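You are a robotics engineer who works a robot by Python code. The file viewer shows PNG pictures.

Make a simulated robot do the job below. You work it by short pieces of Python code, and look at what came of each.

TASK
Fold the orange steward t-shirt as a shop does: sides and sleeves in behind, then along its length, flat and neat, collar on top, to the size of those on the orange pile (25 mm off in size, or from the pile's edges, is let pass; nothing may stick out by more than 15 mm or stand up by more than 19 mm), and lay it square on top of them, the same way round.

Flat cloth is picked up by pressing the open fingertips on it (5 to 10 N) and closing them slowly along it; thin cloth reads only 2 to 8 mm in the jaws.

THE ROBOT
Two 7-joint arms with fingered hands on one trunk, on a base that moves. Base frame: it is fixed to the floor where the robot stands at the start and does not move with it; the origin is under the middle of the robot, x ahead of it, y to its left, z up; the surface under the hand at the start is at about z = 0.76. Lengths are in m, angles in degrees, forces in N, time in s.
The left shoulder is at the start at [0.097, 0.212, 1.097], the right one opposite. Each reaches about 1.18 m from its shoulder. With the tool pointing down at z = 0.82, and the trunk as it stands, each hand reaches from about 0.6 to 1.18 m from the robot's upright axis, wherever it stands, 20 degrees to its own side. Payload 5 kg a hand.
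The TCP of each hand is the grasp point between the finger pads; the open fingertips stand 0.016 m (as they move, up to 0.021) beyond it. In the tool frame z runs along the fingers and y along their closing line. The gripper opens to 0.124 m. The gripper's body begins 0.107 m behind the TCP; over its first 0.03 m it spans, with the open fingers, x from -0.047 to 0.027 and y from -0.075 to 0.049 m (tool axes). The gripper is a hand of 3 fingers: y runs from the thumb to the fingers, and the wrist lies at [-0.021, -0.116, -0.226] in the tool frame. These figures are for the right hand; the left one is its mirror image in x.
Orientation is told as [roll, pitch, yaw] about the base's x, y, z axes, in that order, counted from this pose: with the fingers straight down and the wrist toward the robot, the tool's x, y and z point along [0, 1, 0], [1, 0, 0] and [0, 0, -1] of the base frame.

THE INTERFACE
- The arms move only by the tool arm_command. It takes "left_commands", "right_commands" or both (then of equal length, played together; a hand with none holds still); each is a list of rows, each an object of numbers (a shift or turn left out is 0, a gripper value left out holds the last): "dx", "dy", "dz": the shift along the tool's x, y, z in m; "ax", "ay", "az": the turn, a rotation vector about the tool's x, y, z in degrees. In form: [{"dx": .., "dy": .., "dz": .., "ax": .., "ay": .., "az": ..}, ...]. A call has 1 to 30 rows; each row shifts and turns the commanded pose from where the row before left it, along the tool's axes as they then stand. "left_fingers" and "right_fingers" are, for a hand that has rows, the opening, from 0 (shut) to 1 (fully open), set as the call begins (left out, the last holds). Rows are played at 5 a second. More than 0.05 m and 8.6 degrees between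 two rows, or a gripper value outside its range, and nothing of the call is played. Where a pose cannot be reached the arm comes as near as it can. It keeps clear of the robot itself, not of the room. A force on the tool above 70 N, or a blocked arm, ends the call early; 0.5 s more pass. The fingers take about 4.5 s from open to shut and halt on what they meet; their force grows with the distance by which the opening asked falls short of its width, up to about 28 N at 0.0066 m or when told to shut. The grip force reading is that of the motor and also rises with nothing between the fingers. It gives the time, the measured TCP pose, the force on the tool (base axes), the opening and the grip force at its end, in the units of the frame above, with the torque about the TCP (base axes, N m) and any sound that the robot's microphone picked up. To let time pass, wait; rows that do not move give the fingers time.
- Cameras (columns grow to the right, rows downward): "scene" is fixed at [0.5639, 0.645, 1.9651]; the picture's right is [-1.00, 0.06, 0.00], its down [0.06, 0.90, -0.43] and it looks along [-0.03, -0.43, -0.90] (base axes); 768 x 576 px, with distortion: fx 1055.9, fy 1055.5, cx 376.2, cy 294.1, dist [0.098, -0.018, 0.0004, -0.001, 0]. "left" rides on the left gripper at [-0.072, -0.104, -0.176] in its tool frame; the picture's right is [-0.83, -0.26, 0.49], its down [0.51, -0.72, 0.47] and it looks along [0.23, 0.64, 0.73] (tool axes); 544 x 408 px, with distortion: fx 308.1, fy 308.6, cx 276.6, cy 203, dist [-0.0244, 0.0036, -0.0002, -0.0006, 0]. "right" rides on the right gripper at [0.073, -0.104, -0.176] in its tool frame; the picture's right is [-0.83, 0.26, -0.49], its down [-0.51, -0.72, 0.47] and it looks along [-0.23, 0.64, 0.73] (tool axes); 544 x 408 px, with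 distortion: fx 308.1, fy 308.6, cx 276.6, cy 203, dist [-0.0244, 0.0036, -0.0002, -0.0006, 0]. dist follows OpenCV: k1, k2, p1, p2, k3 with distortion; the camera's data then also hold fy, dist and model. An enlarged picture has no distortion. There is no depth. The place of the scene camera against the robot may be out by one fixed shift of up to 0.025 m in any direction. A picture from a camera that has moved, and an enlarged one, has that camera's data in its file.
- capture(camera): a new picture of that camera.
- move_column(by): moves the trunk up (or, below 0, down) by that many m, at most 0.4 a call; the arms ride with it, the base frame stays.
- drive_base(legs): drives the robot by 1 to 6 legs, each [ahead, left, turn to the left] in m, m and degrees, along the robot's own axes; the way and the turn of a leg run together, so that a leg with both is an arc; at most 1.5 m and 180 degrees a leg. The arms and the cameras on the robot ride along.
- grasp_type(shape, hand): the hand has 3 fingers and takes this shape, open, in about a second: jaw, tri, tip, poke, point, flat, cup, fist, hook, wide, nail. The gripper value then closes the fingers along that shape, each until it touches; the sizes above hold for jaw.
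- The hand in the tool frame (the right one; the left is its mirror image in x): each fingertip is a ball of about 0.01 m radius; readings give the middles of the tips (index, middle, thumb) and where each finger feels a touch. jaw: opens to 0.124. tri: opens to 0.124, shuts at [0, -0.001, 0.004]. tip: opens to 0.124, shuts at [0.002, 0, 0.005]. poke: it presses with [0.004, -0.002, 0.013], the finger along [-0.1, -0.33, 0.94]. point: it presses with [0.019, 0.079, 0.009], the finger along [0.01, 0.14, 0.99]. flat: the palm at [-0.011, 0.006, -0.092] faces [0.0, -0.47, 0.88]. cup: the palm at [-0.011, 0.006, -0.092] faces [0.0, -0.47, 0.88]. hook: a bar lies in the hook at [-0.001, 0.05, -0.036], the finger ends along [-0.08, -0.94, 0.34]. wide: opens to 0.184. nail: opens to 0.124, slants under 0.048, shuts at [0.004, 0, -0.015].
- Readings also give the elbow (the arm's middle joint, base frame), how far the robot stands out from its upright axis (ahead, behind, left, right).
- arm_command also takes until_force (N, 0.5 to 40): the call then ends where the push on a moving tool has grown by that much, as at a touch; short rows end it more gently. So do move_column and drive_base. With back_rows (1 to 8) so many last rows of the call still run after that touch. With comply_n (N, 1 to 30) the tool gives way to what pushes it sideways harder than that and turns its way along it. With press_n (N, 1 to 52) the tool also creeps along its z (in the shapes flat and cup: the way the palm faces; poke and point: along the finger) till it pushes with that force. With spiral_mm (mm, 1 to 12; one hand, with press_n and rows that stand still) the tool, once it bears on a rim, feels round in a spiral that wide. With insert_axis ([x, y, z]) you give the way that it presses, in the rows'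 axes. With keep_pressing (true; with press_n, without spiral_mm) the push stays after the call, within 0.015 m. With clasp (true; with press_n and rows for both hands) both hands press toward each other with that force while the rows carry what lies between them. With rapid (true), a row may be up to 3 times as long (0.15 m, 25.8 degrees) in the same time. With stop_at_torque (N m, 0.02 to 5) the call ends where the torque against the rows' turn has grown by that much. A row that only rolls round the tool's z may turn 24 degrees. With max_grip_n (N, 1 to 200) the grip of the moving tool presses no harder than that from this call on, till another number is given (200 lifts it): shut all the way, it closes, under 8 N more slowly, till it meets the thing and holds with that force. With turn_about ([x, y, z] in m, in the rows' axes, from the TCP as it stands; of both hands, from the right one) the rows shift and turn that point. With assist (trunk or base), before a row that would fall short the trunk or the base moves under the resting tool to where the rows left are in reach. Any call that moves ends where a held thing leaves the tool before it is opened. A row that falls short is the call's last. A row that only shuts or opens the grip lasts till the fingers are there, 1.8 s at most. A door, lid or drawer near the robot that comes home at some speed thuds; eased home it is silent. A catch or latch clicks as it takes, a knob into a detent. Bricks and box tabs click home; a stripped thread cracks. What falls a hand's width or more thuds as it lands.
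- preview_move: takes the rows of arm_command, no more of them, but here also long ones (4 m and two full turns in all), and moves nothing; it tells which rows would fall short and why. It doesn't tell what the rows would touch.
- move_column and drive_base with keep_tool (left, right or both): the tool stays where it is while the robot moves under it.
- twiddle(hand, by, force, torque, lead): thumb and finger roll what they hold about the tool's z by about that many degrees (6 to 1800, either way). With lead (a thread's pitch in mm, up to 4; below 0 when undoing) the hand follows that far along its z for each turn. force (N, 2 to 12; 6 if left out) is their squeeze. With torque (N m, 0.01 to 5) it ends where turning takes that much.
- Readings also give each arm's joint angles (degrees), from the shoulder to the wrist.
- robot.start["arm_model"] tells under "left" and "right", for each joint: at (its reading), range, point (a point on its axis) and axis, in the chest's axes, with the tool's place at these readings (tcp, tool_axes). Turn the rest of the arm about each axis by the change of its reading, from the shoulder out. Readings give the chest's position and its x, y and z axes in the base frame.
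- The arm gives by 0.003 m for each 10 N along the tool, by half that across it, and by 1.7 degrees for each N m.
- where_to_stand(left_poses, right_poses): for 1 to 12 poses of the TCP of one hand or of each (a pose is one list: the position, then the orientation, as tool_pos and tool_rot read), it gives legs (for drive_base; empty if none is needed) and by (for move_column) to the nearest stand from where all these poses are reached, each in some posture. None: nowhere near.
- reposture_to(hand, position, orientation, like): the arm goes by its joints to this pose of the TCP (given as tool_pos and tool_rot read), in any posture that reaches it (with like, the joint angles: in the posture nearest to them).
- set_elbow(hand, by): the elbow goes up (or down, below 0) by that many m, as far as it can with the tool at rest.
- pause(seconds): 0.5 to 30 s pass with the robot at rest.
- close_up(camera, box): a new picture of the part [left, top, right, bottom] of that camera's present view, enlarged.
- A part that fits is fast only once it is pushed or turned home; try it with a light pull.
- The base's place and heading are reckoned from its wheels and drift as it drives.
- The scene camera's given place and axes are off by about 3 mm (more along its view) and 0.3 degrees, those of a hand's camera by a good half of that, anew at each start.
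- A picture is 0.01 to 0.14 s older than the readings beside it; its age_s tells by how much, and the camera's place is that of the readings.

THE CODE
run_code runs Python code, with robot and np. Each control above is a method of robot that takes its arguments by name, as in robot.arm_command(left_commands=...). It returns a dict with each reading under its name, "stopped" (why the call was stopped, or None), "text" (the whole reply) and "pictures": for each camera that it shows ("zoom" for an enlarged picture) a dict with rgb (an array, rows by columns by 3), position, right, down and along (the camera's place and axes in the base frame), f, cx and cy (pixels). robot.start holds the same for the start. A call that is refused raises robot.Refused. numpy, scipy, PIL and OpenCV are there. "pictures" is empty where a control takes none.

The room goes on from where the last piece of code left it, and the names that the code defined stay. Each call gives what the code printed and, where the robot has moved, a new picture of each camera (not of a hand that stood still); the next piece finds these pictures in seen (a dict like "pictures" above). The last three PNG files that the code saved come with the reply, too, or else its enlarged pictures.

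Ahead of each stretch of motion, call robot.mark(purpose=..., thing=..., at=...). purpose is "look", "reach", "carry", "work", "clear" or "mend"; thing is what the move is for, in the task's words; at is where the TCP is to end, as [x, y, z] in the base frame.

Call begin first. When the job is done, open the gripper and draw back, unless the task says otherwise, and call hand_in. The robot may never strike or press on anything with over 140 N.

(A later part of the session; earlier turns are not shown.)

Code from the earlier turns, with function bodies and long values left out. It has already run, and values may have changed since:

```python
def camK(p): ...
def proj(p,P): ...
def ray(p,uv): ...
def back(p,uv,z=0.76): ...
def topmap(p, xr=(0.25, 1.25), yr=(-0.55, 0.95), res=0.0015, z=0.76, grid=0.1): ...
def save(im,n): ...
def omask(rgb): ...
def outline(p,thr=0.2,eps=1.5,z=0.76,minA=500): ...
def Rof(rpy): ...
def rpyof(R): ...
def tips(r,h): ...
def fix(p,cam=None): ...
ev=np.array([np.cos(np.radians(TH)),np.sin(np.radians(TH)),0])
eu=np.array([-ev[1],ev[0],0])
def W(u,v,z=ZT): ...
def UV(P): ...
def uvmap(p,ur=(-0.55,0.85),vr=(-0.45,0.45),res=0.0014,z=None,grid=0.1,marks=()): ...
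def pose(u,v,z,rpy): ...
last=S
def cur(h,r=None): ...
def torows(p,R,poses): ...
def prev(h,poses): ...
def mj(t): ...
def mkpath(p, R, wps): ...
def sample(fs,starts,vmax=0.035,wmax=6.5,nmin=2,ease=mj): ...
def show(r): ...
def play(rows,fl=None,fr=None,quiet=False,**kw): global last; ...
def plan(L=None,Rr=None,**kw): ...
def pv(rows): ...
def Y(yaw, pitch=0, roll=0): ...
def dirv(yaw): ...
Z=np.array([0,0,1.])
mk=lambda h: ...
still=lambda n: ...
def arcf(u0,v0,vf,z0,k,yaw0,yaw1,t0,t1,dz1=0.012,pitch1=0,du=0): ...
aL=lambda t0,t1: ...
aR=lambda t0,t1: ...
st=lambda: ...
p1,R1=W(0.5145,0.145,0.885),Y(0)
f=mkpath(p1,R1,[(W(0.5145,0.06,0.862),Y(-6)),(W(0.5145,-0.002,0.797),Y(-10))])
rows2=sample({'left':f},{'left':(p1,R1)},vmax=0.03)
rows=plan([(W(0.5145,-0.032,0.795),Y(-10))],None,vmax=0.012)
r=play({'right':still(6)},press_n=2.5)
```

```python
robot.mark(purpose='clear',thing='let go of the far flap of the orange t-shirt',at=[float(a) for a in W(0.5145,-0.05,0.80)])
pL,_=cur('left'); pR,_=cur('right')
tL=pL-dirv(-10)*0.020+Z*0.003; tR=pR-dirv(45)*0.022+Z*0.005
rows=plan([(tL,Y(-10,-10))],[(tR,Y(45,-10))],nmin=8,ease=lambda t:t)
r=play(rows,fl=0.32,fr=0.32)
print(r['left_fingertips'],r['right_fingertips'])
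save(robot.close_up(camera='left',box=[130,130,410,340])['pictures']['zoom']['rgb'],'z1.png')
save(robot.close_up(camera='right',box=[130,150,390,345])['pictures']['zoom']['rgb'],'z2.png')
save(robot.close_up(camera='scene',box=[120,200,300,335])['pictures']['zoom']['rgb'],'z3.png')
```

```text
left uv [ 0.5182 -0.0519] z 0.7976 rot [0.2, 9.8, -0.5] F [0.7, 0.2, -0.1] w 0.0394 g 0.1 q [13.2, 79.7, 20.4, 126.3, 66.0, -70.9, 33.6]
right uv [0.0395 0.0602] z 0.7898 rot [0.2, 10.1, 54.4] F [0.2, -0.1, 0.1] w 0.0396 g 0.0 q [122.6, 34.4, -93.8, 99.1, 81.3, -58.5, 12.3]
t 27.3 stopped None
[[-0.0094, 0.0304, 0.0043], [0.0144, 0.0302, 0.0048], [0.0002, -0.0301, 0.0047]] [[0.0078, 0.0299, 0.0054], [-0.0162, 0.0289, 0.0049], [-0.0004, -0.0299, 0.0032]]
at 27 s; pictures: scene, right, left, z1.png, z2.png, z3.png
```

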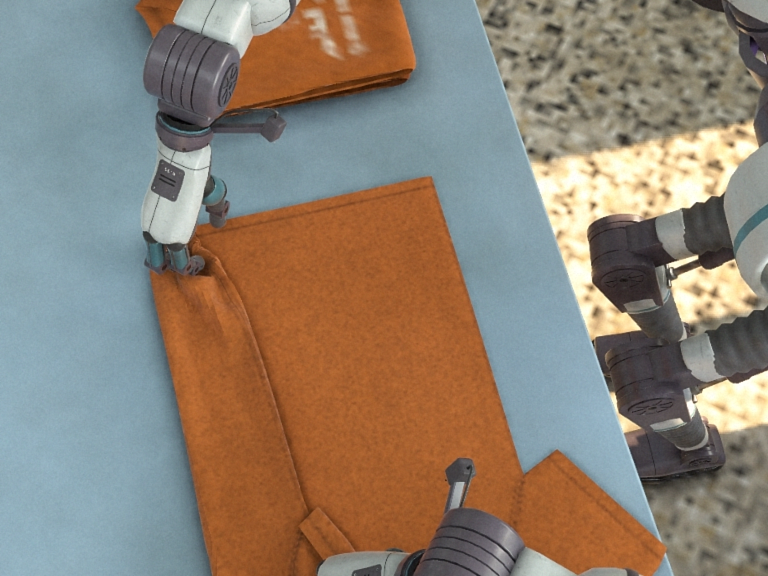

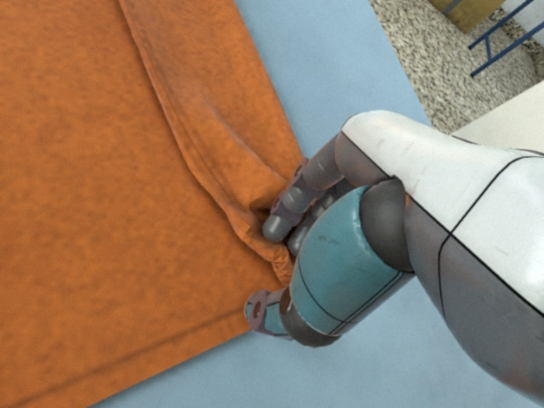

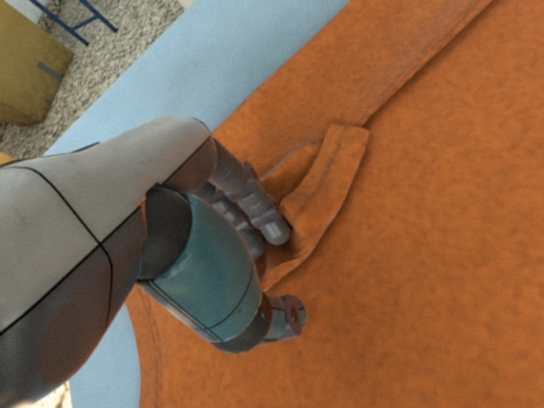

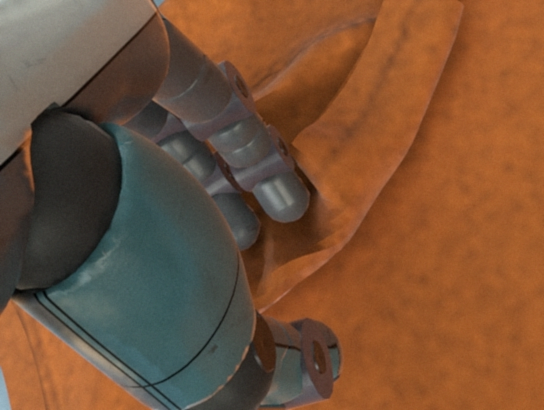

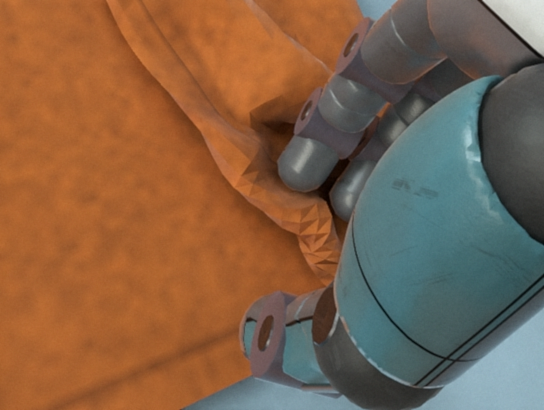

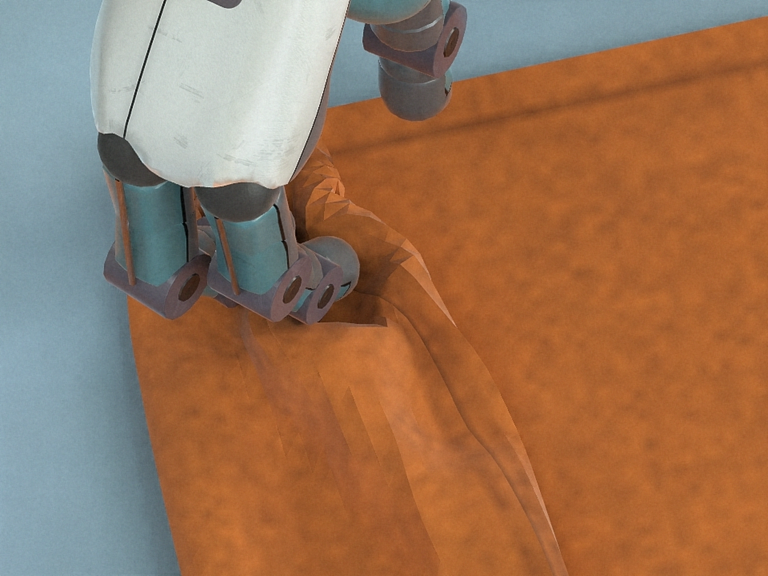

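```python
pR,_=cur('right')
dd=(-0.065*eu-0.042*ev)
robot.mark(purpose='work',thing='smooth the far hem corner of the orange t-shirt',at=[float(a) for a in pR+dd])
rows=plan(None,[(pR+dd*0.06-Z*0.003,Y(45,-10)),(pR+dd*0.5-Z*0.004,Y(45,-10)),(pR+dd*0.55-Z*0.004,Y(45,-10))],vmax=0.009)
r=play(rows)
save(robot.close_up(camera='right',box=[130,130,410,340])['pictures']['zoom']['rgb'],'z2.png')
save(robot.close_up(camera='scene',box=[120,200,300,335])['pictures']['zoom']['rgb'],'z3.png')
```

```text
left uv [ 0.5182 -0.052 ] z 0.7976 rot [0.2, 9.8, -0.5] F [0.7, 0.1, -0.1] w 0.0394 g 0.1 q [13.2, 79.6, 20.6, 126.4, 66.1, -70.9, 33.6]
right uv [0.0044 0.0376] z 0.7865 rot [0.2, 9.6, 54.4] F [0.3, 1.0, 2.2] w 0.0394 g 0.0 q [122.7, 39.5, -94.3, 103.3, 81.2, -57.5, 11.4]
t 29.2 stopped None
at 30 s; pictures: scene, right, z2.png, z3.png
```

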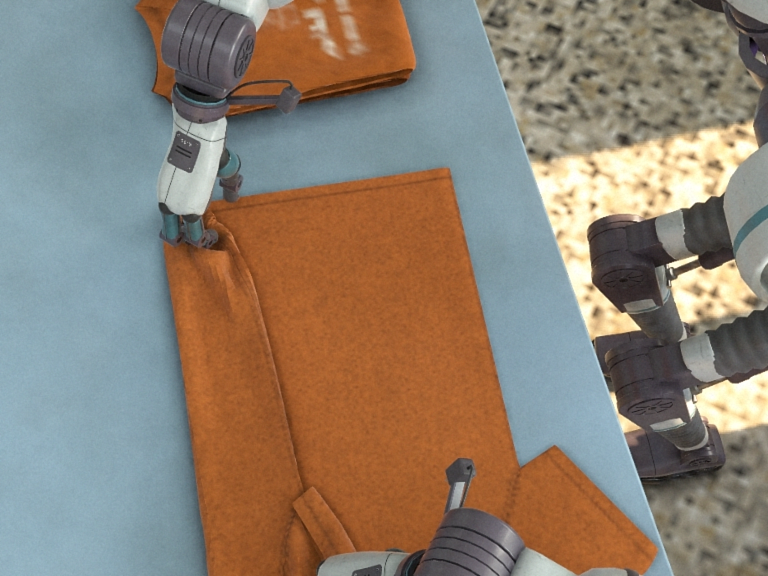

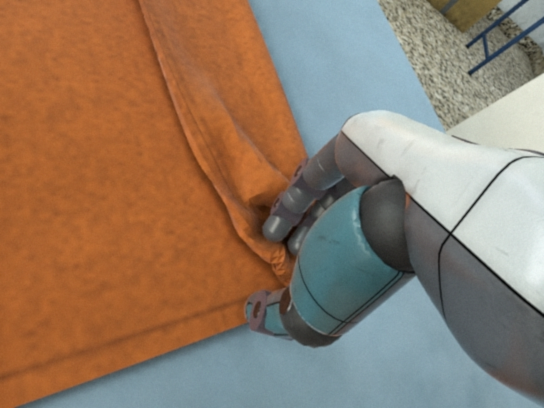

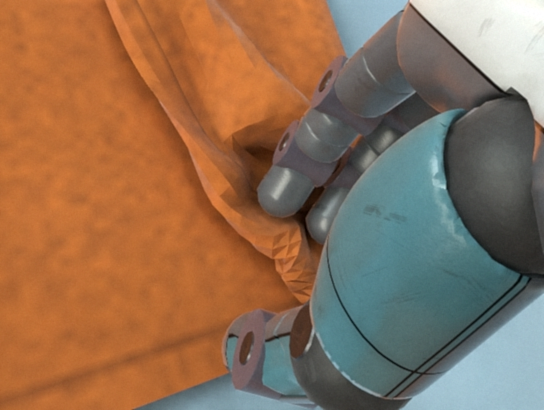

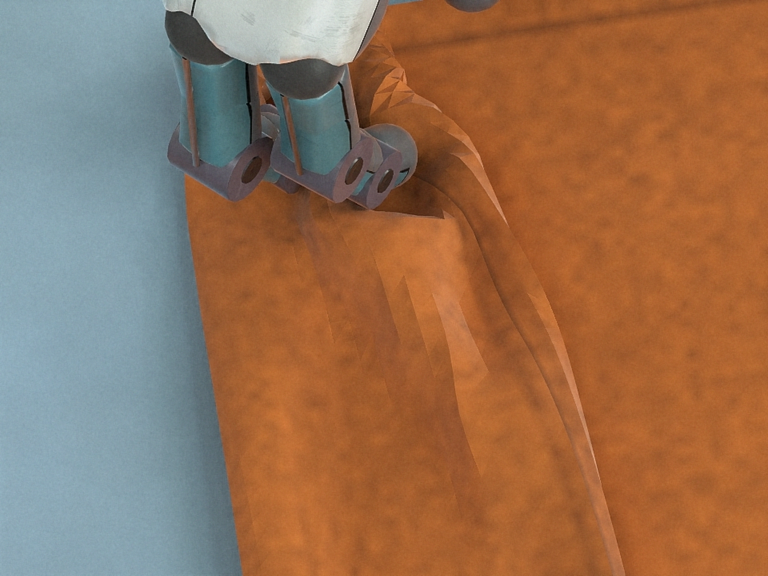

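```python
pL,_=cur('left'); pR,_=cur('right')
tL=pL+Z*0.13+eu*0.03; tR=pR+Z*0.12-eu*0.03-ev*0.03
robot.mark(purpose='clear',thing='far flap of the orange t-shirt',at=[float(a) for a in tR])
rows=plan([(pL+Z*0.04,Y(-10,-10)),(tL,Y(-10,-10))],[(pR+Z*0.04,Y(45,-10)),(tR,Y(45,-5))],vmax=0.03)
if pv(rows): r=play(rows)
save(uvmap(robot.capture(camera='scene')['pictures']['scene'],ur=(-0.1,0.6),vr=(-0.42,0.2),res=0.0008,z=0.765,grid=0.05),'z1.png')
save(robot.close_up(camera='scene',box=[130,180,290,300])['pictures']['zoom']['rgb'],'z2.png')
save(uvmap(robot.capture(camera='left')['pictures']['left'],ur=(0.1,0.8),vr=(-0.3,0.25),res=0.0008,z=0.772,grid=0.05),'z3.png')
```

```text
7 rows: every row is in reach
left uv [ 0.5479 -0.0512] z 0.9276 rot [-0.4, 10.3, -0.6] F [0.3, -0.1, 0.2] w 0.0394 g 0.0 q [19.3, 80.2, 32.9, 123.6, 78.7, -85.0, 27.7]
right uv [-0.0249  0.0073] z 0.9057 rot [-0.3, 5.5, 54.4] F [-0.1, -0.4, -0.1] w 0.0389 g 0.1 q [129.6, 46.9, -89.2, 110.7, 87.9, -61.5, 10.8]
t 31.6 stopped None
at 32 s; pictures: scene, right, left, z1.png, z2.png, z3.png
```

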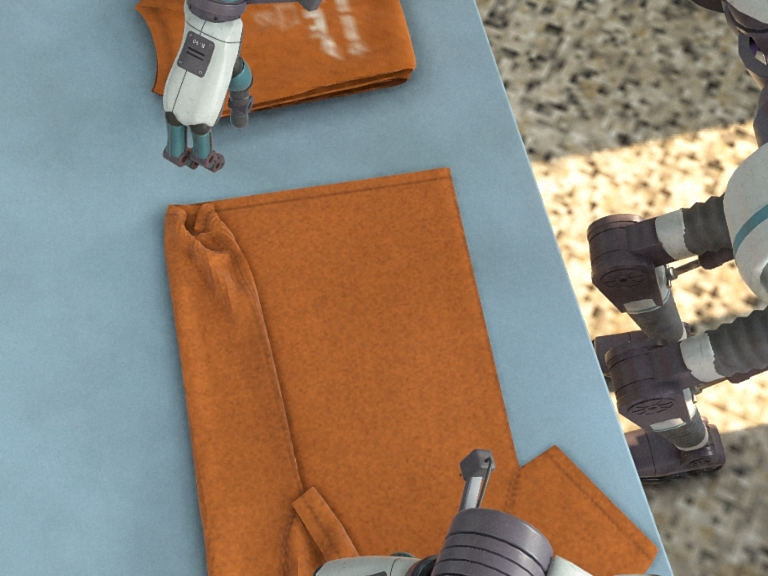

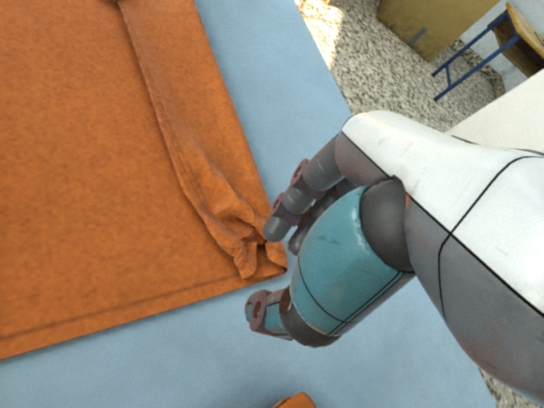

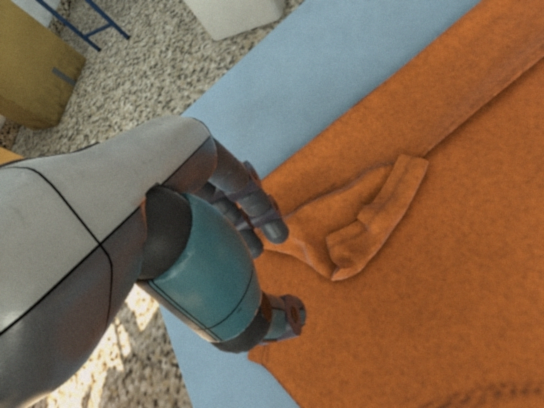

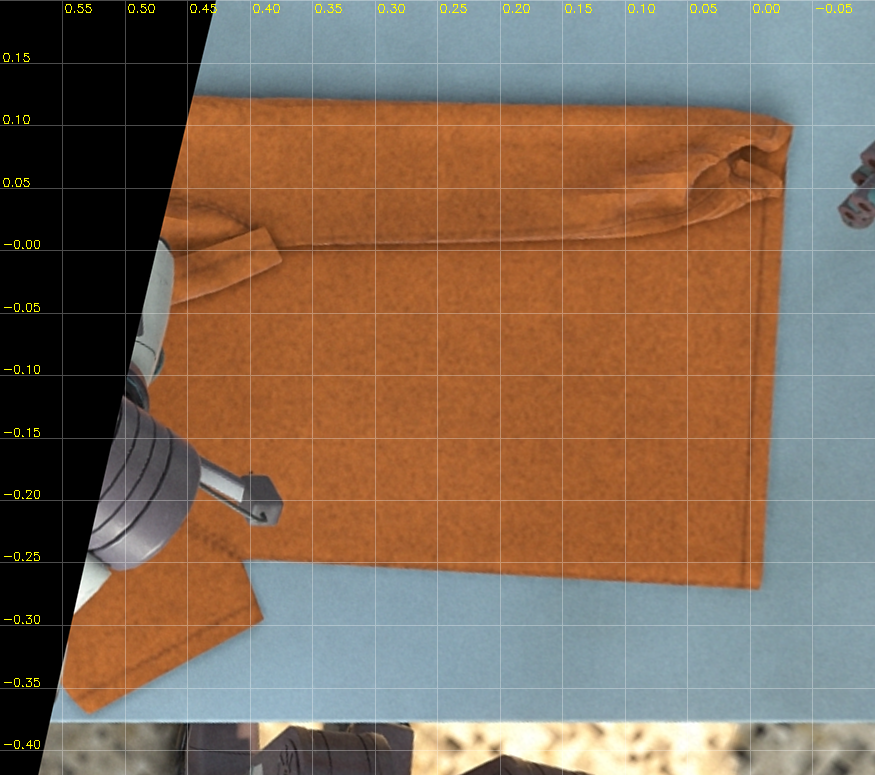

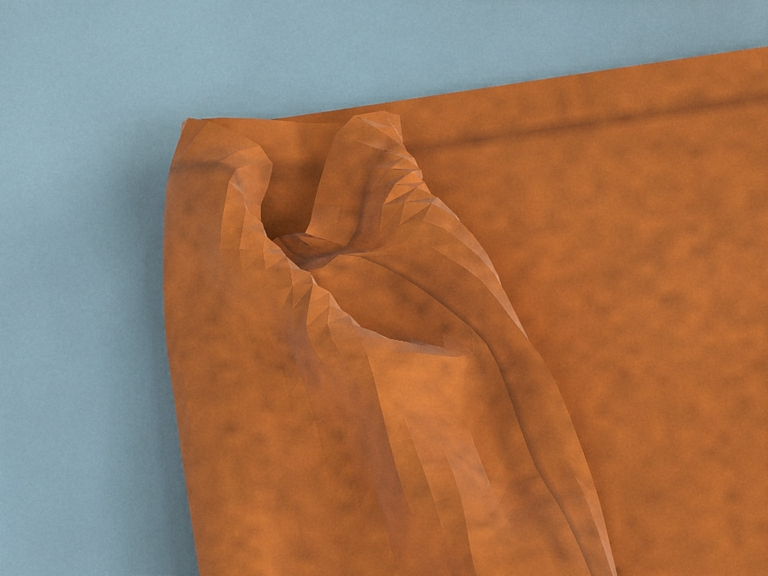

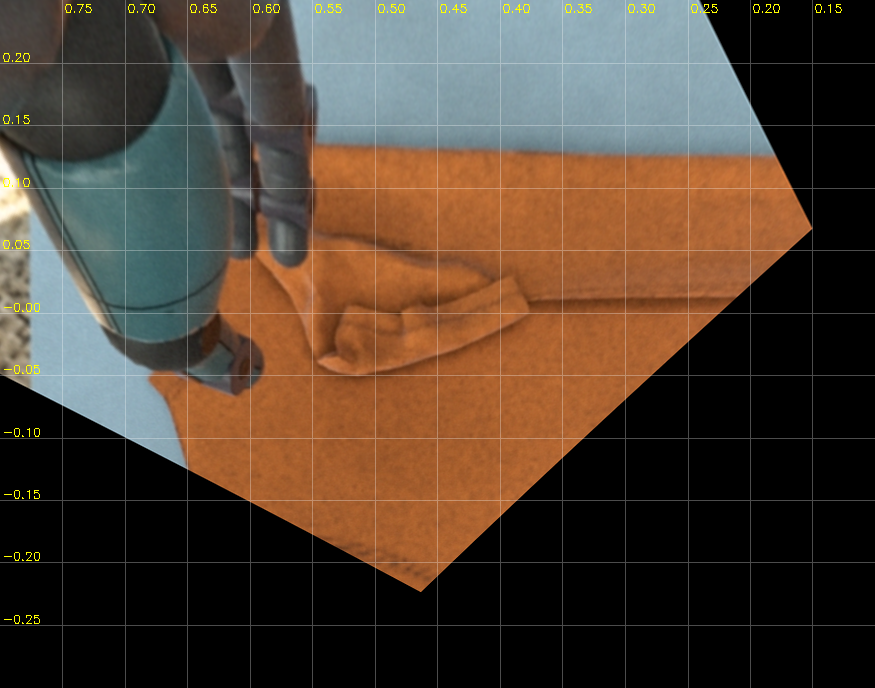

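```python
zA=robot.close_up(camera='scene',box=[130,180,290,300])['pictures']['zoom']
zB=robot.close_up(camera='right',box=[180,180,320,285])['pictures']['zoom']
zC=robot.close_up(camera='left',box=[250,140,450,290])['pictures']['zoom']
save(zB['rgb'],'z1.png'); save(zC['rgb'],'z2.png')
kw=dict(ur=(-0.06,0.14),vr=(-0.03,0.14),res=0.0004,z=0.772,grid=0.02)
save(np.concatenate([uvmap(zA,**kw),uvmap(zB,**kw)],1),'z3.png')
```

```text
at 32 s; pictures: z1.png, z2.png, z3.png
```

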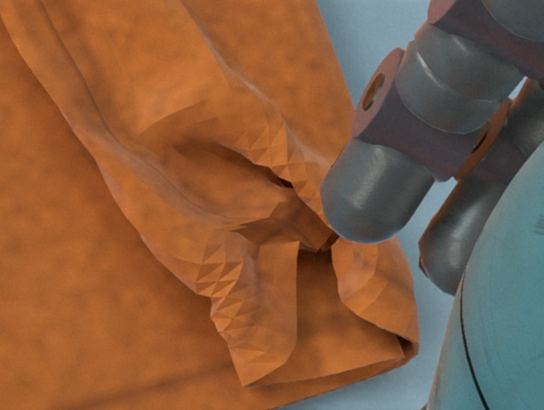

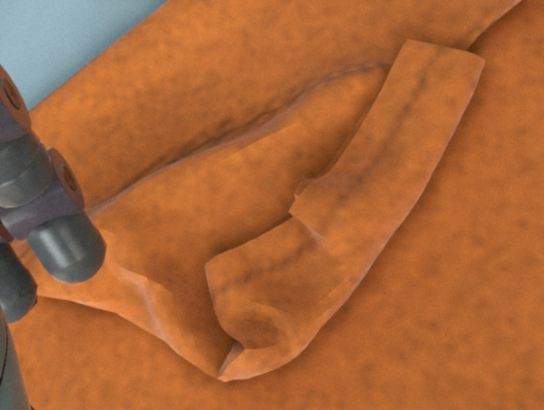

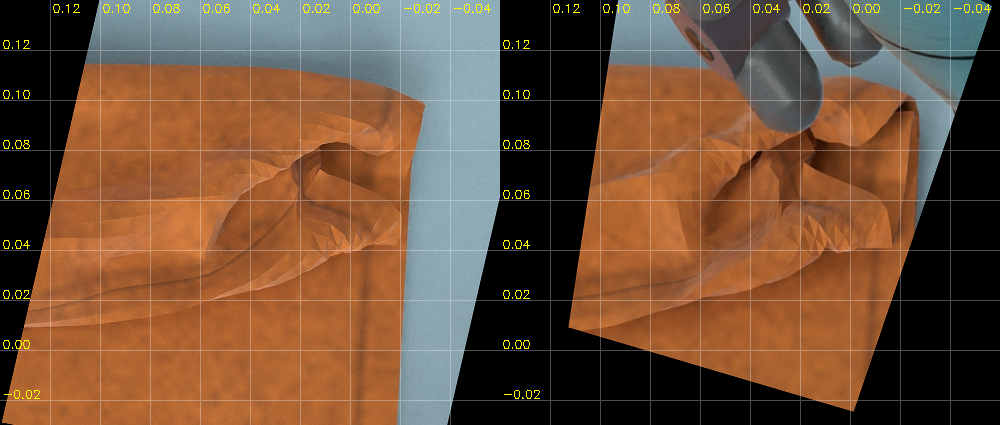

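```python
c0=W(0.032,0.081,0)
robot.mark(purpose='mend',thing='crumpled far hem corner of the orange t-shirt',at=[float(a) for a in c0+Z*0.785])
rows=plan(None,[(c0+Z*0.83,Y(25)),(c0+Z*0.792,Y(24))],vmax=0.025)
if pv(rows):
    r=play(rows,fr=0.024/0.124,quiet=True)
    r=play({'right':still(7)},press_n=4)
    print(r['right_ft_torque'],r['right_fingertips'],r['right_mean force'])
    print([l for l in r['text'].split('\n') if 'touch' in l])
    save(robot.close_up(camera='right',box=[130,170,390,365])['pictures']['zoom']['rgb'],'z1.png')
    save(robot.close_up(camera='scene',box=[130,170,290,290])['pictures']['zoom']['rgb'],'z2.png')
```

```text
10 rows: every row is in reach
left uv [ 0.5479 -0.0513] z 0.9278 rot [-0.3, 10.3, -0.6] F [0.2, 0.3, 0.1] w 0.0394 g 0.0 q [19.3, 80.3, 32.9, 123.6, 78.6, -84.9, 27.7]
right uv [0.0317 0.0818] z 0.7816 rot [0.3, -0.1, 33.3] F [0.2, 0.1, 2.7] w 0.0236 g 0.1 q [120.5, 37.7, -94.3, 105.2, 59.5, -54.5, 43.9]
t 36.0 stopped None
[-0.03, 0.06, 0.02] [[0.008, 0.0198, 0.0046], [-0.015, 0.021, 0.0046], [-0.0007, -0.0229, 0.0042]] [0.11, -0.11, 0.45]
[]
at 36 s; pictures: scene, right, z1.png, z2.png
```

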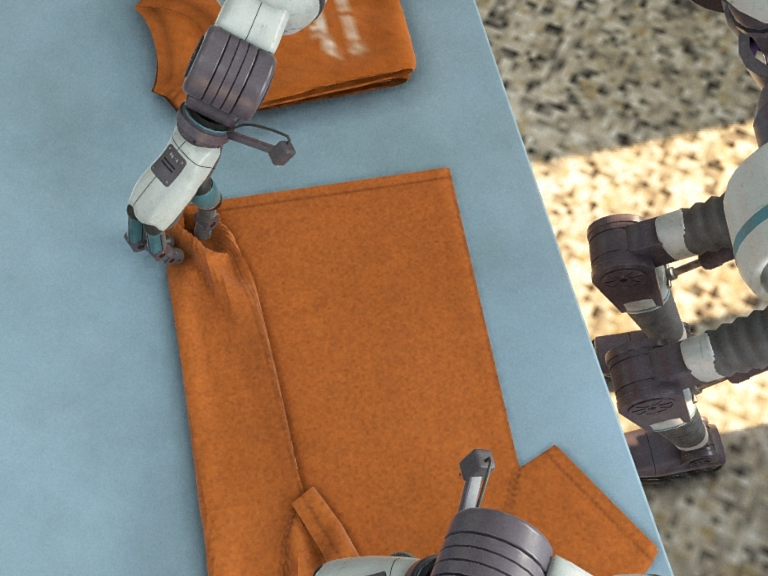

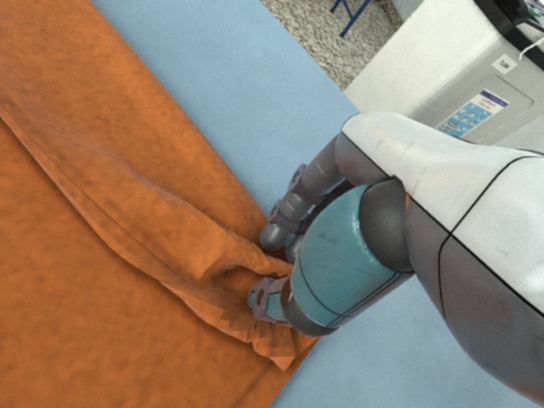

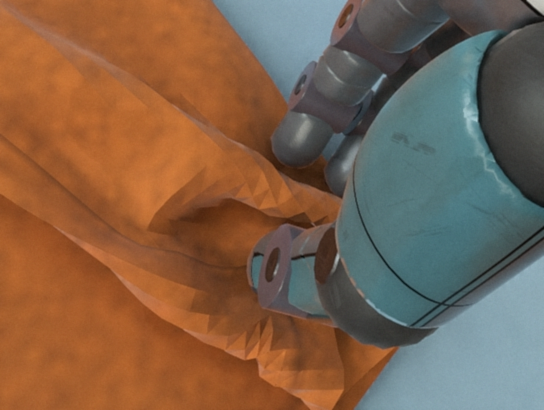

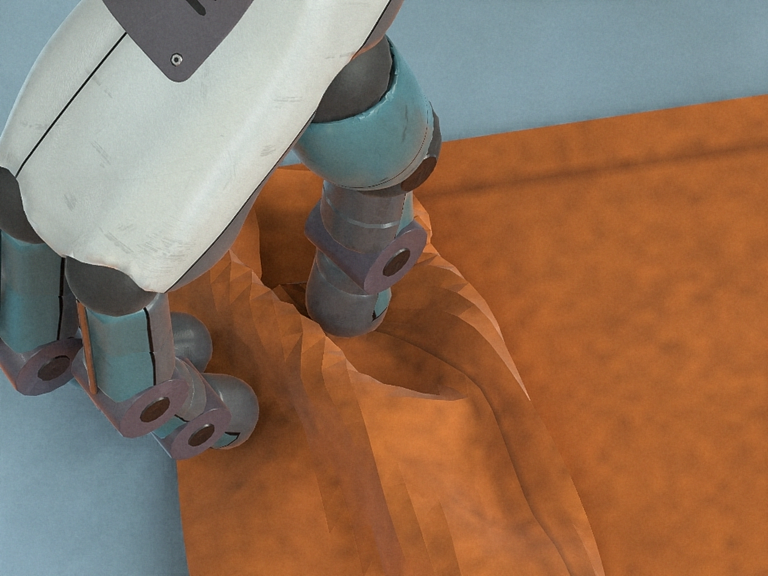

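```python
def share(r,h):
    F=np.array(r[h+'_contact_force']); T=np.array(r[h+'_ft_torque']); R=Rof(r[h+'_tool_rot'])
    ft=np.array(r[h+'_fingertips']); Dd=(ft[0,1]+ft[1,1])/2-ft[2,1]
    Fl=R.T@F; Tl=R.T@T
    # contact at tool z=0.015, y=yc : Tx = y*Fz - z*Fy
    yc=(Tl[0]+0.015*Fl[1])/min(Fl[2],-0.5)
    return 0.5-yc/Dd,F[2]
def nom(yaw,g,dl):
    Dd=g+0.02; R=Y(yaw,-np.degrees(np.arcsin(dl/Dd)))
    return -R@np.array([0,Dd/2,0.005]),R
def spread_step(h,yaw,g0,d0,g1,d1,n,N):
    a=nom(yaw,g0,d0)
    ps=[nom(yaw,g0+(g1-g0)*(i+1)/n,d0+(d1-d0)*(i+1)/n) for i in range(n)]
    kw={} if g1==g0 else {('fl' if h=='left' else 'fr'):g1/0.124}
    r=play({h:torows(*a,ps)},press_n=N,quiet=True,**kw)
    s=share(r,h); print('g %.3f d %.4f'%(g1,d1),'share thumb %.2f F %.1f'%s,r[h+'_contact_force'],'z',r[h+'_tool_pos'][2],'w',r[h+'_gripper_width'],'t',r['time_s'])
    return s
print(share(last,'right'))
g,dl=0.024,0.0
s=spread_step('right',24,g,dl,g,0.0028,3,5); dl=0.0028
```

```text
(np.float64(1.0998808139889125), np.float64(2.7))
g 0.024 d 0.0028 share thumb 0.48 F 2.8 [0.8, 0.5, 2.8] z 0.7811 w 0.0257 t 37.2
at 37 s; pictures: scene, right
```

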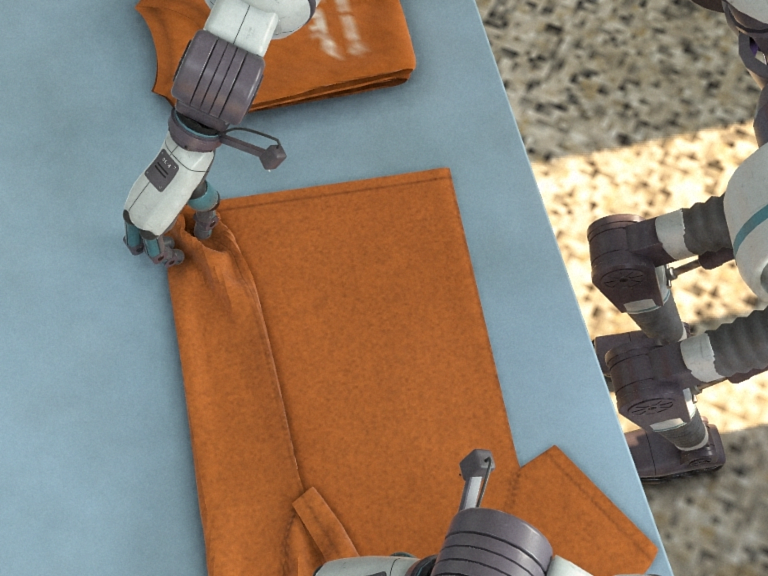

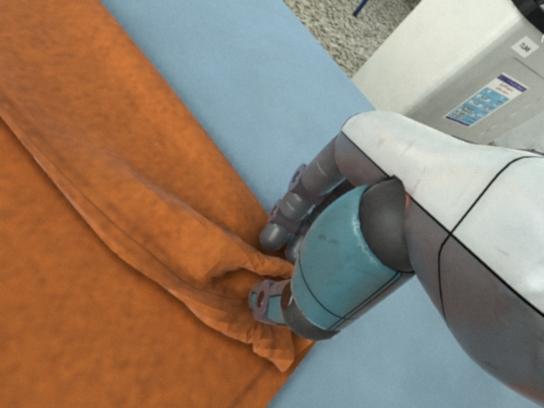

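```python
for k in range(2):
    d1=dl+np.clip((s[0]-0.4)*0.0012,-0.0008,0.0008)
    s=spread_step('right',24,g,dl,g+0.0165,d1,3,5); g+=0.0165; dl=d1
save(robot.close_up(camera='right',box=[130,170,390,365])['pictures']['zoom']['rgb'],'z1.png')
save(robot.close_up(camera='scene',box=[130,170,290,290])['pictures']['zoom']['rgb'],'z2.png')
```

```text
g 0.041 d 0.0029 share thumb 0.07 F 3.2 [0.0, 0.3, 3.2] z 0.7806 w 0.0451 t 38.6
g 0.057 d 0.0025 share thumb 0.29 F 1.5 [0.1, 0.0, 1.5] z 0.7798 w 0.0634 t 39.8
at 40 s; pictures: scene, right, z1.png, z2.png
```

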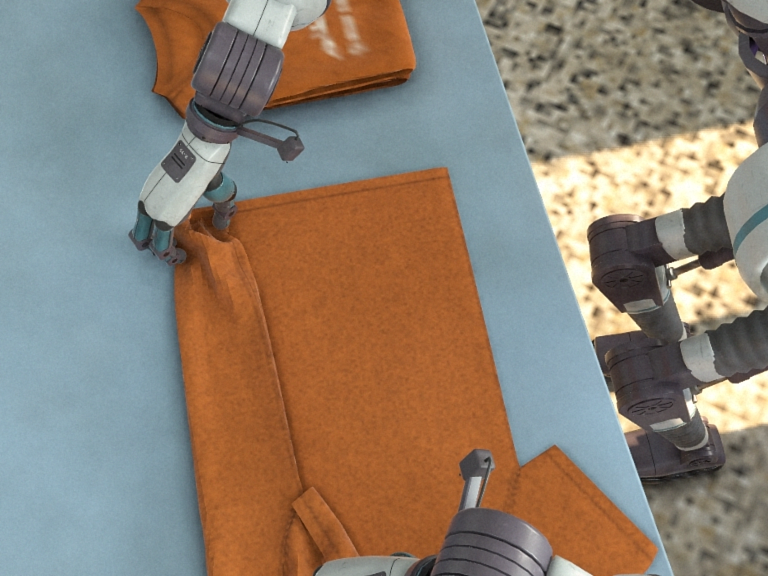

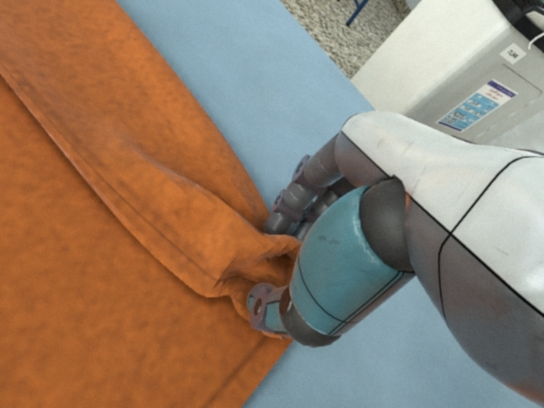

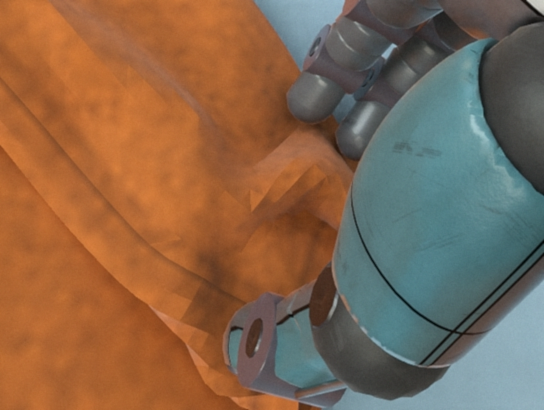

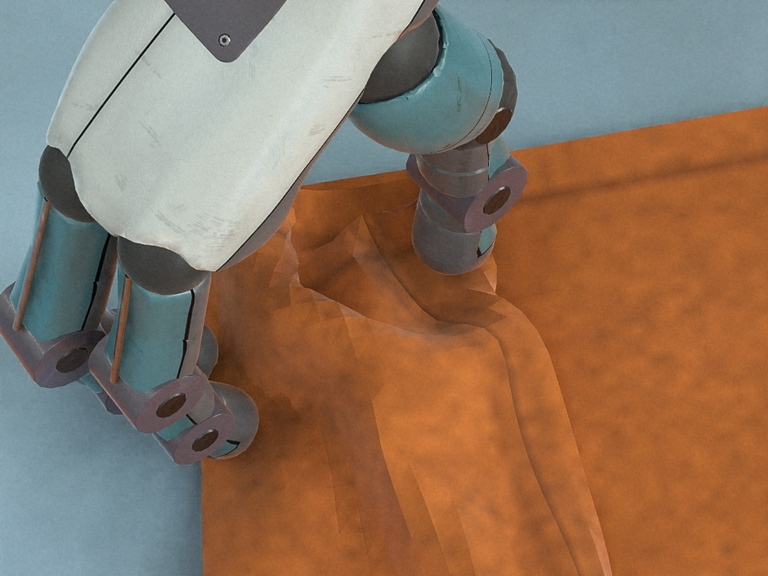

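```python
print(last['text'])
r=robot.capture(camera='right'); print(r['text']); 
save(r['pictures']['right']['rgb'],'z3.png')
save(robot.close_up(camera='right',box=[130,170,390,365])['pictures']['zoom']['rgb'],'z1.png')
save(robot.close_up(camera='scene',box=[130,170,290,290])['pictures']['zoom']['rgb'],'z2.png')
```

```text
time_s: 39.8
left_tool_pos: [0.5632, 0.4877, 0.9278]
left_tool_rot: [-0.3, 10.3, -0.6]
left_contact_force: [0.7, 0.3, 0.0]
left_ft_torque: [-0.05, 0.12, -0.03]
left_gripper_width: 0.0394
left_grip_force: 0.1
left_shape: jaw
left_fingertips: [[-0.0094, 0.0304, 0.0043], [0.0144, 0.0302, 0.0048], [0.0002, -0.0301, 0.0047]]
left_joint angles: [19.3, 80.2, 32.9, 123.6, 78.6, -84.9, 27.7]
left_elbow: [0.1089, 0.6861, 1.0279]
right_tool_pos: [0.7636, -0.0084, 0.7798]
right_tool_rot: [0.2, 1.6, 33.1]
right_contact_force: [0.1, 0.0, 1.5]
right_ft_torque: [0.02, -0.02, 0.02]
right_gripper_width: 0.0634
right_grip_force: 10.1
right_shape: jaw
right_fingertips: [[0.0085, 0.0422, 0.0052], [-0.0149, 0.038, 0.0053], [-0.0005, -0.0468, 0.0032]]
right_joint angles: [120.5, 38.6, -94.2, 106.8, 60.2, -56.3, 44.0]
right_elbow: [0.4909, -0.4831, 1.0577]
right joints allow a turn about the tool's z of: [140.0, -200.0]
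trunk travel left (down, up): [-0.286, 0.278]
robot x, y, heading: [0.0004, 0.0008, -0.1]
stands out: [0.85, 0.3, 0.77, 0.56]
chest position: [0.0805, -0.0001, 1.1079]
chest axes: [[0.8125, -0.0001, -0.583], [0.0001, 1.0, 0.0], [0.583, 0.0, 0.8125]]
taken
at 42 s; pictures: z3.png, z1.png, z2.png
```

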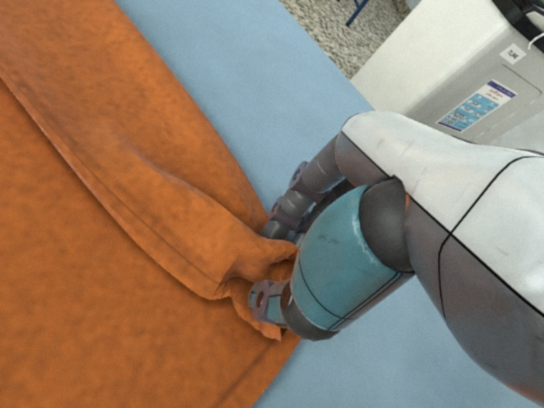

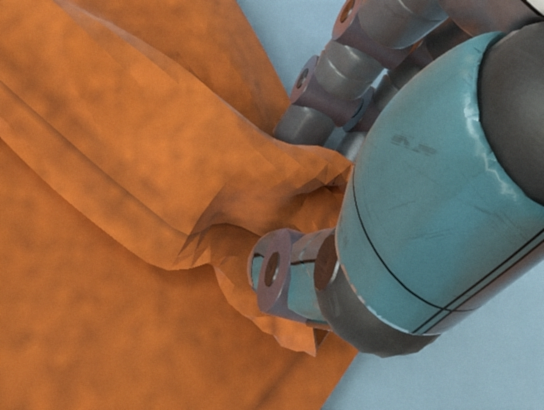

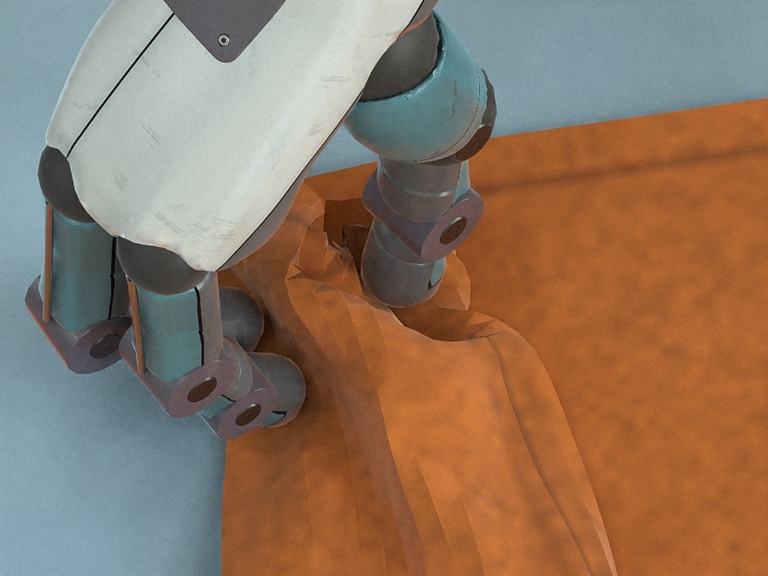

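```python
last=robot.pause(seconds=0.5); print(last['text'])
save(robot.close_up(camera='scene',box=[130,170,290,290])['pictures']['zoom']['rgb'],'z2.png')
```

```text
time_s: 42.4
left_tool_pos: [0.5632, 0.4877, 0.9278]
left_tool_rot: [-0.3, 10.3, -0.6]
left_contact_force: [0.7, 0.4, 0.0]
left_mean force: [0.67, 0.28, 0.0]
left_ft_torque: [-0.07, 0.12, -0.04]
left_gripper_width: 0.0394
left_grip_force: 0.1
left_shape: jaw
left_fingertips: [[-0.0094, 0.0304, 0.0043], [0.0144, 0.0302, 0.0048], [0.0002, -0.0301, 0.0047]]
left_joint angles: [19.3, 80.3, 32.9, 123.6, 78.6, -84.9, 27.7]
left_elbow: [0.1089, 0.6861, 1.0279]
right_tool_pos: [0.7637, -0.0084, 0.7798]
right_tool_rot: [0.2, 1.6, 33.1]
right_contact_force: [0.2, 0.3, 1.8]
right_mean force: [0.2, 0.23, 1.74]
right_ft_torque: [0.02, -0.01, 0.01]
right_gripper_width: 0.0287
right_grip_force: 1.1
right_shape: jaw
right_fingertips: [[0.0079, 0.024, 0.0052], [-0.015, 0.0231, 0.0048], [0.0001, -0.0225, 0.0025]]
right_joint angles: [120.5, 38.6, -94.2, 106.8, 60.3, -56.3, 43.9]
right_elbow: [0.4908, -0.482, 1.0581]
trunk travel left (down, up): [-0.286, 0.278]
robot x, y, heading: [0.0004, 0.0008, -0.1]
stands out: [0.84, 0.3, 0.77, 0.56]
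chest position: [0.0805, -0.0001, 1.108]
chest axes: [[0.8125, -0.0001, -0.583], [0.0001, 1.0, 0.0], [0.583, 0.0, 0.8125]]
at 42 s; pictures: scene, right, z2.png
```

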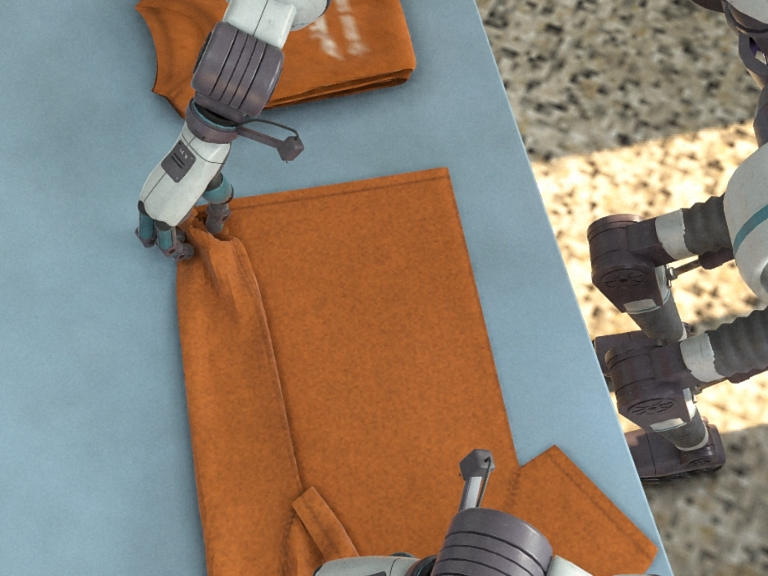

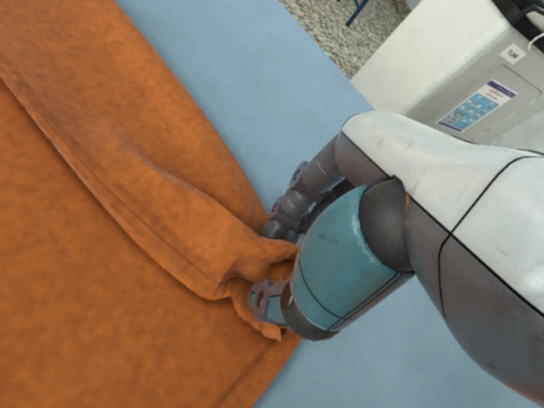

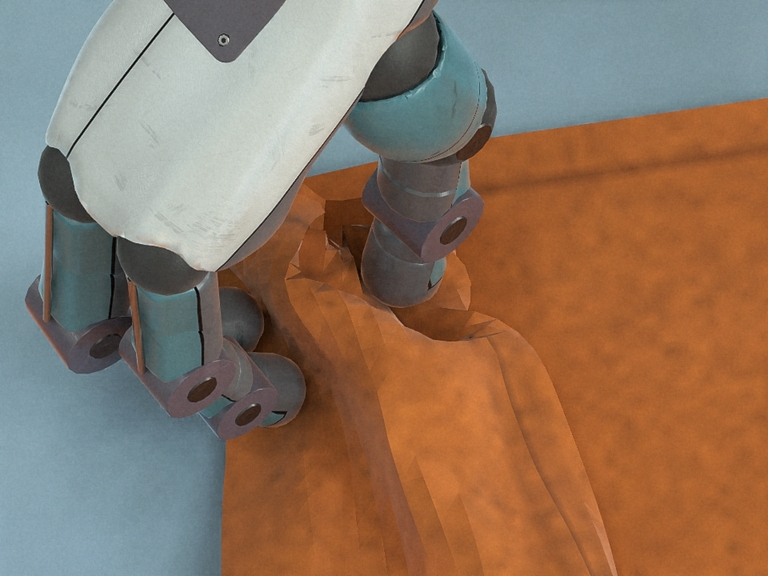

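```python
def nomp(yaw,g,pit):
    Dd=g+0.02; R=Y(yaw,pit)
    return -R@np.array([0,Dd/2,0.005]),R
a=nomp(24,0.057,-1.86)
gs=[0.057]*5+list(np.linspace(0.057,0.124,13)[1:])
pts=list(np.linspace(-1.86,-1.0,6)[1:])+list(np.linspace(-1.0,0.6,13)[1:])
rows=torows(*a,[nomp(24,g_,p_) for g_,p_ in zip(gs,pts)])
r=play({'right':rows},fr=1.0,press_n=4)
print(share(r,'right'),r['right_fingertips'])
save(robot.close_up(camera='right',box=[100,150,440,405])['pictures']['zoom']['rgb'],'z1.png')
save(robot.close_up(camera='scene',box=[130,160,310,295])['pictures']['zoom']['rgb'],'z2.png')
```

```text
left uv [ 0.548  -0.0515] z 0.9279 rot [-0.3, 10.3, -0.5] F [0.4, 0.2, 0.1] w 0.0394 g 0.0 q [19.3, 80.2, 32.9, 123.6, 78.6, -84.9, 27.7]
right uv [0.0121 0.0364] z 0.7764 rot [0.1, -0.9, 33.1] F [0.8, 1.1, 5.3] w 0.121 g 0.1 q [118.7, 43.1, -93.6, 112.9, 55.2, -55.6, 47.0]
t 46.3 stopped None
(np.float64(0.494452393088617), np.float64(5.3)) [[0.008, 0.0651, 0.0043], [-0.0149, 0.071, 0.0053], [0.0002, -0.0719, 0.0022]]
at 47 s; pictures: scene, right, z1.png, z2.png
```

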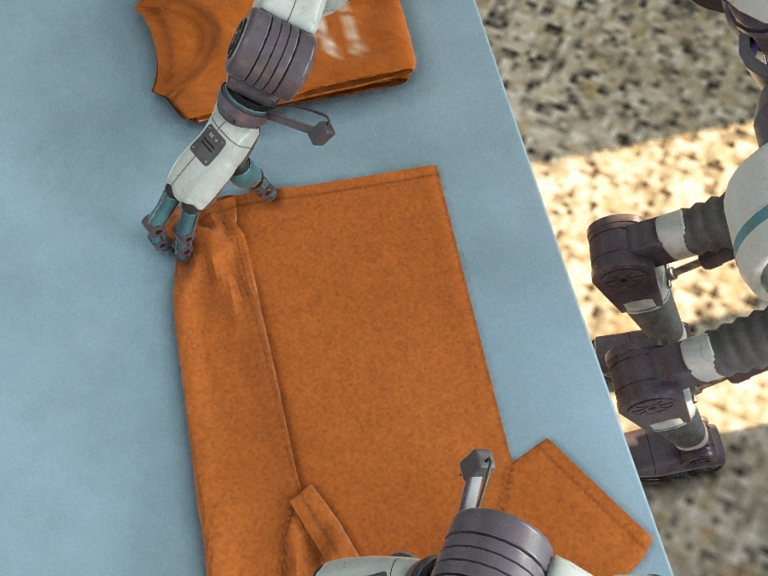

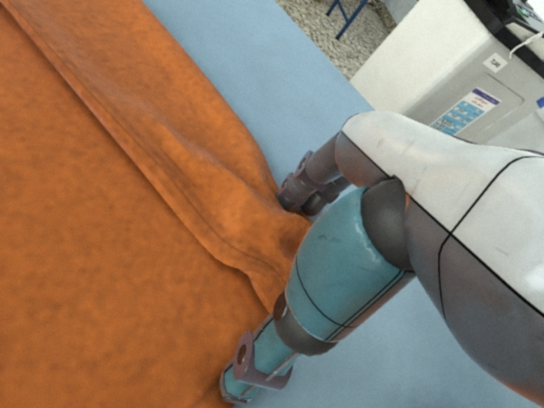

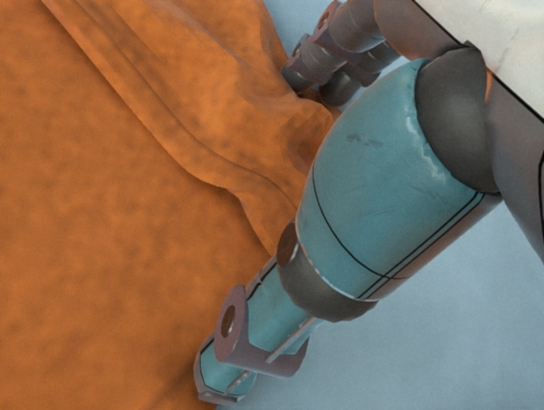

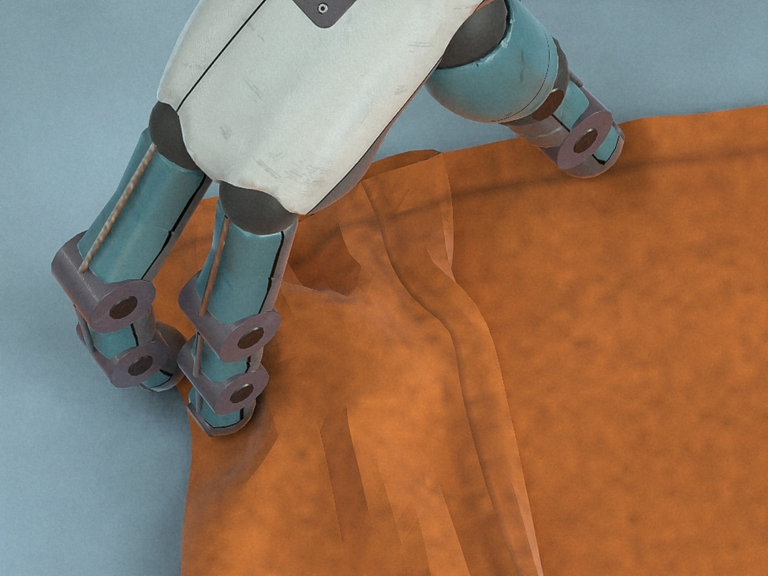

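```python
pR,_=cur('right')
tR=W(-0.03,-0.04,0.90)
robot.mark(purpose='clear',thing='far hem corner of the orange t-shirt',at=[float(a) for a in tR])
rows=plan(None,[(pR+Z*0.04,Y(24)),(tR,Y(30))],vmax=0.03)
if pv(rows): r=play(rows,fr=0.4)
save(uvmap(robot.capture(camera='scene')['pictures']['scene'],ur=(-0.1,0.6),vr=(-0.42,0.2),res=0.0008,z=0.765,grid=0.05),'z1.png')
zA=robot.close_up(camera='scene',box=[140,170,320,305])['pictures']['zoom']
zB=robot.close_up(camera='right',box=[130,100,330,250])['pictures']['zoom']
save(zA['rgb'],'z2.png');save(zB['rgb'],'z3.png')
```

```text
8 rows: every row is in reach
left uv [ 0.548  -0.0513] z 0.9277 rot [-0.3, 10.3, -0.6] F [0.2, 0.5, 0.0] w 0.0394 g 0.0 q [19.3, 80.2, 33.0, 123.6, 78.6, -85.0, 27.7]
right uv [-0.0297 -0.0403] z 0.8976 rot [0.1, -0.2, 39.3] F [0.2, -0.2, -0.2] w 0.0502 g 0.1 q [128.1, 53.6, -89.1, 124.0, 71.7, -60.2, 36.6]
t 48.9 stopped None
at 49 s; pictures: scene, right, z1.png, z2.png, z3.png
```

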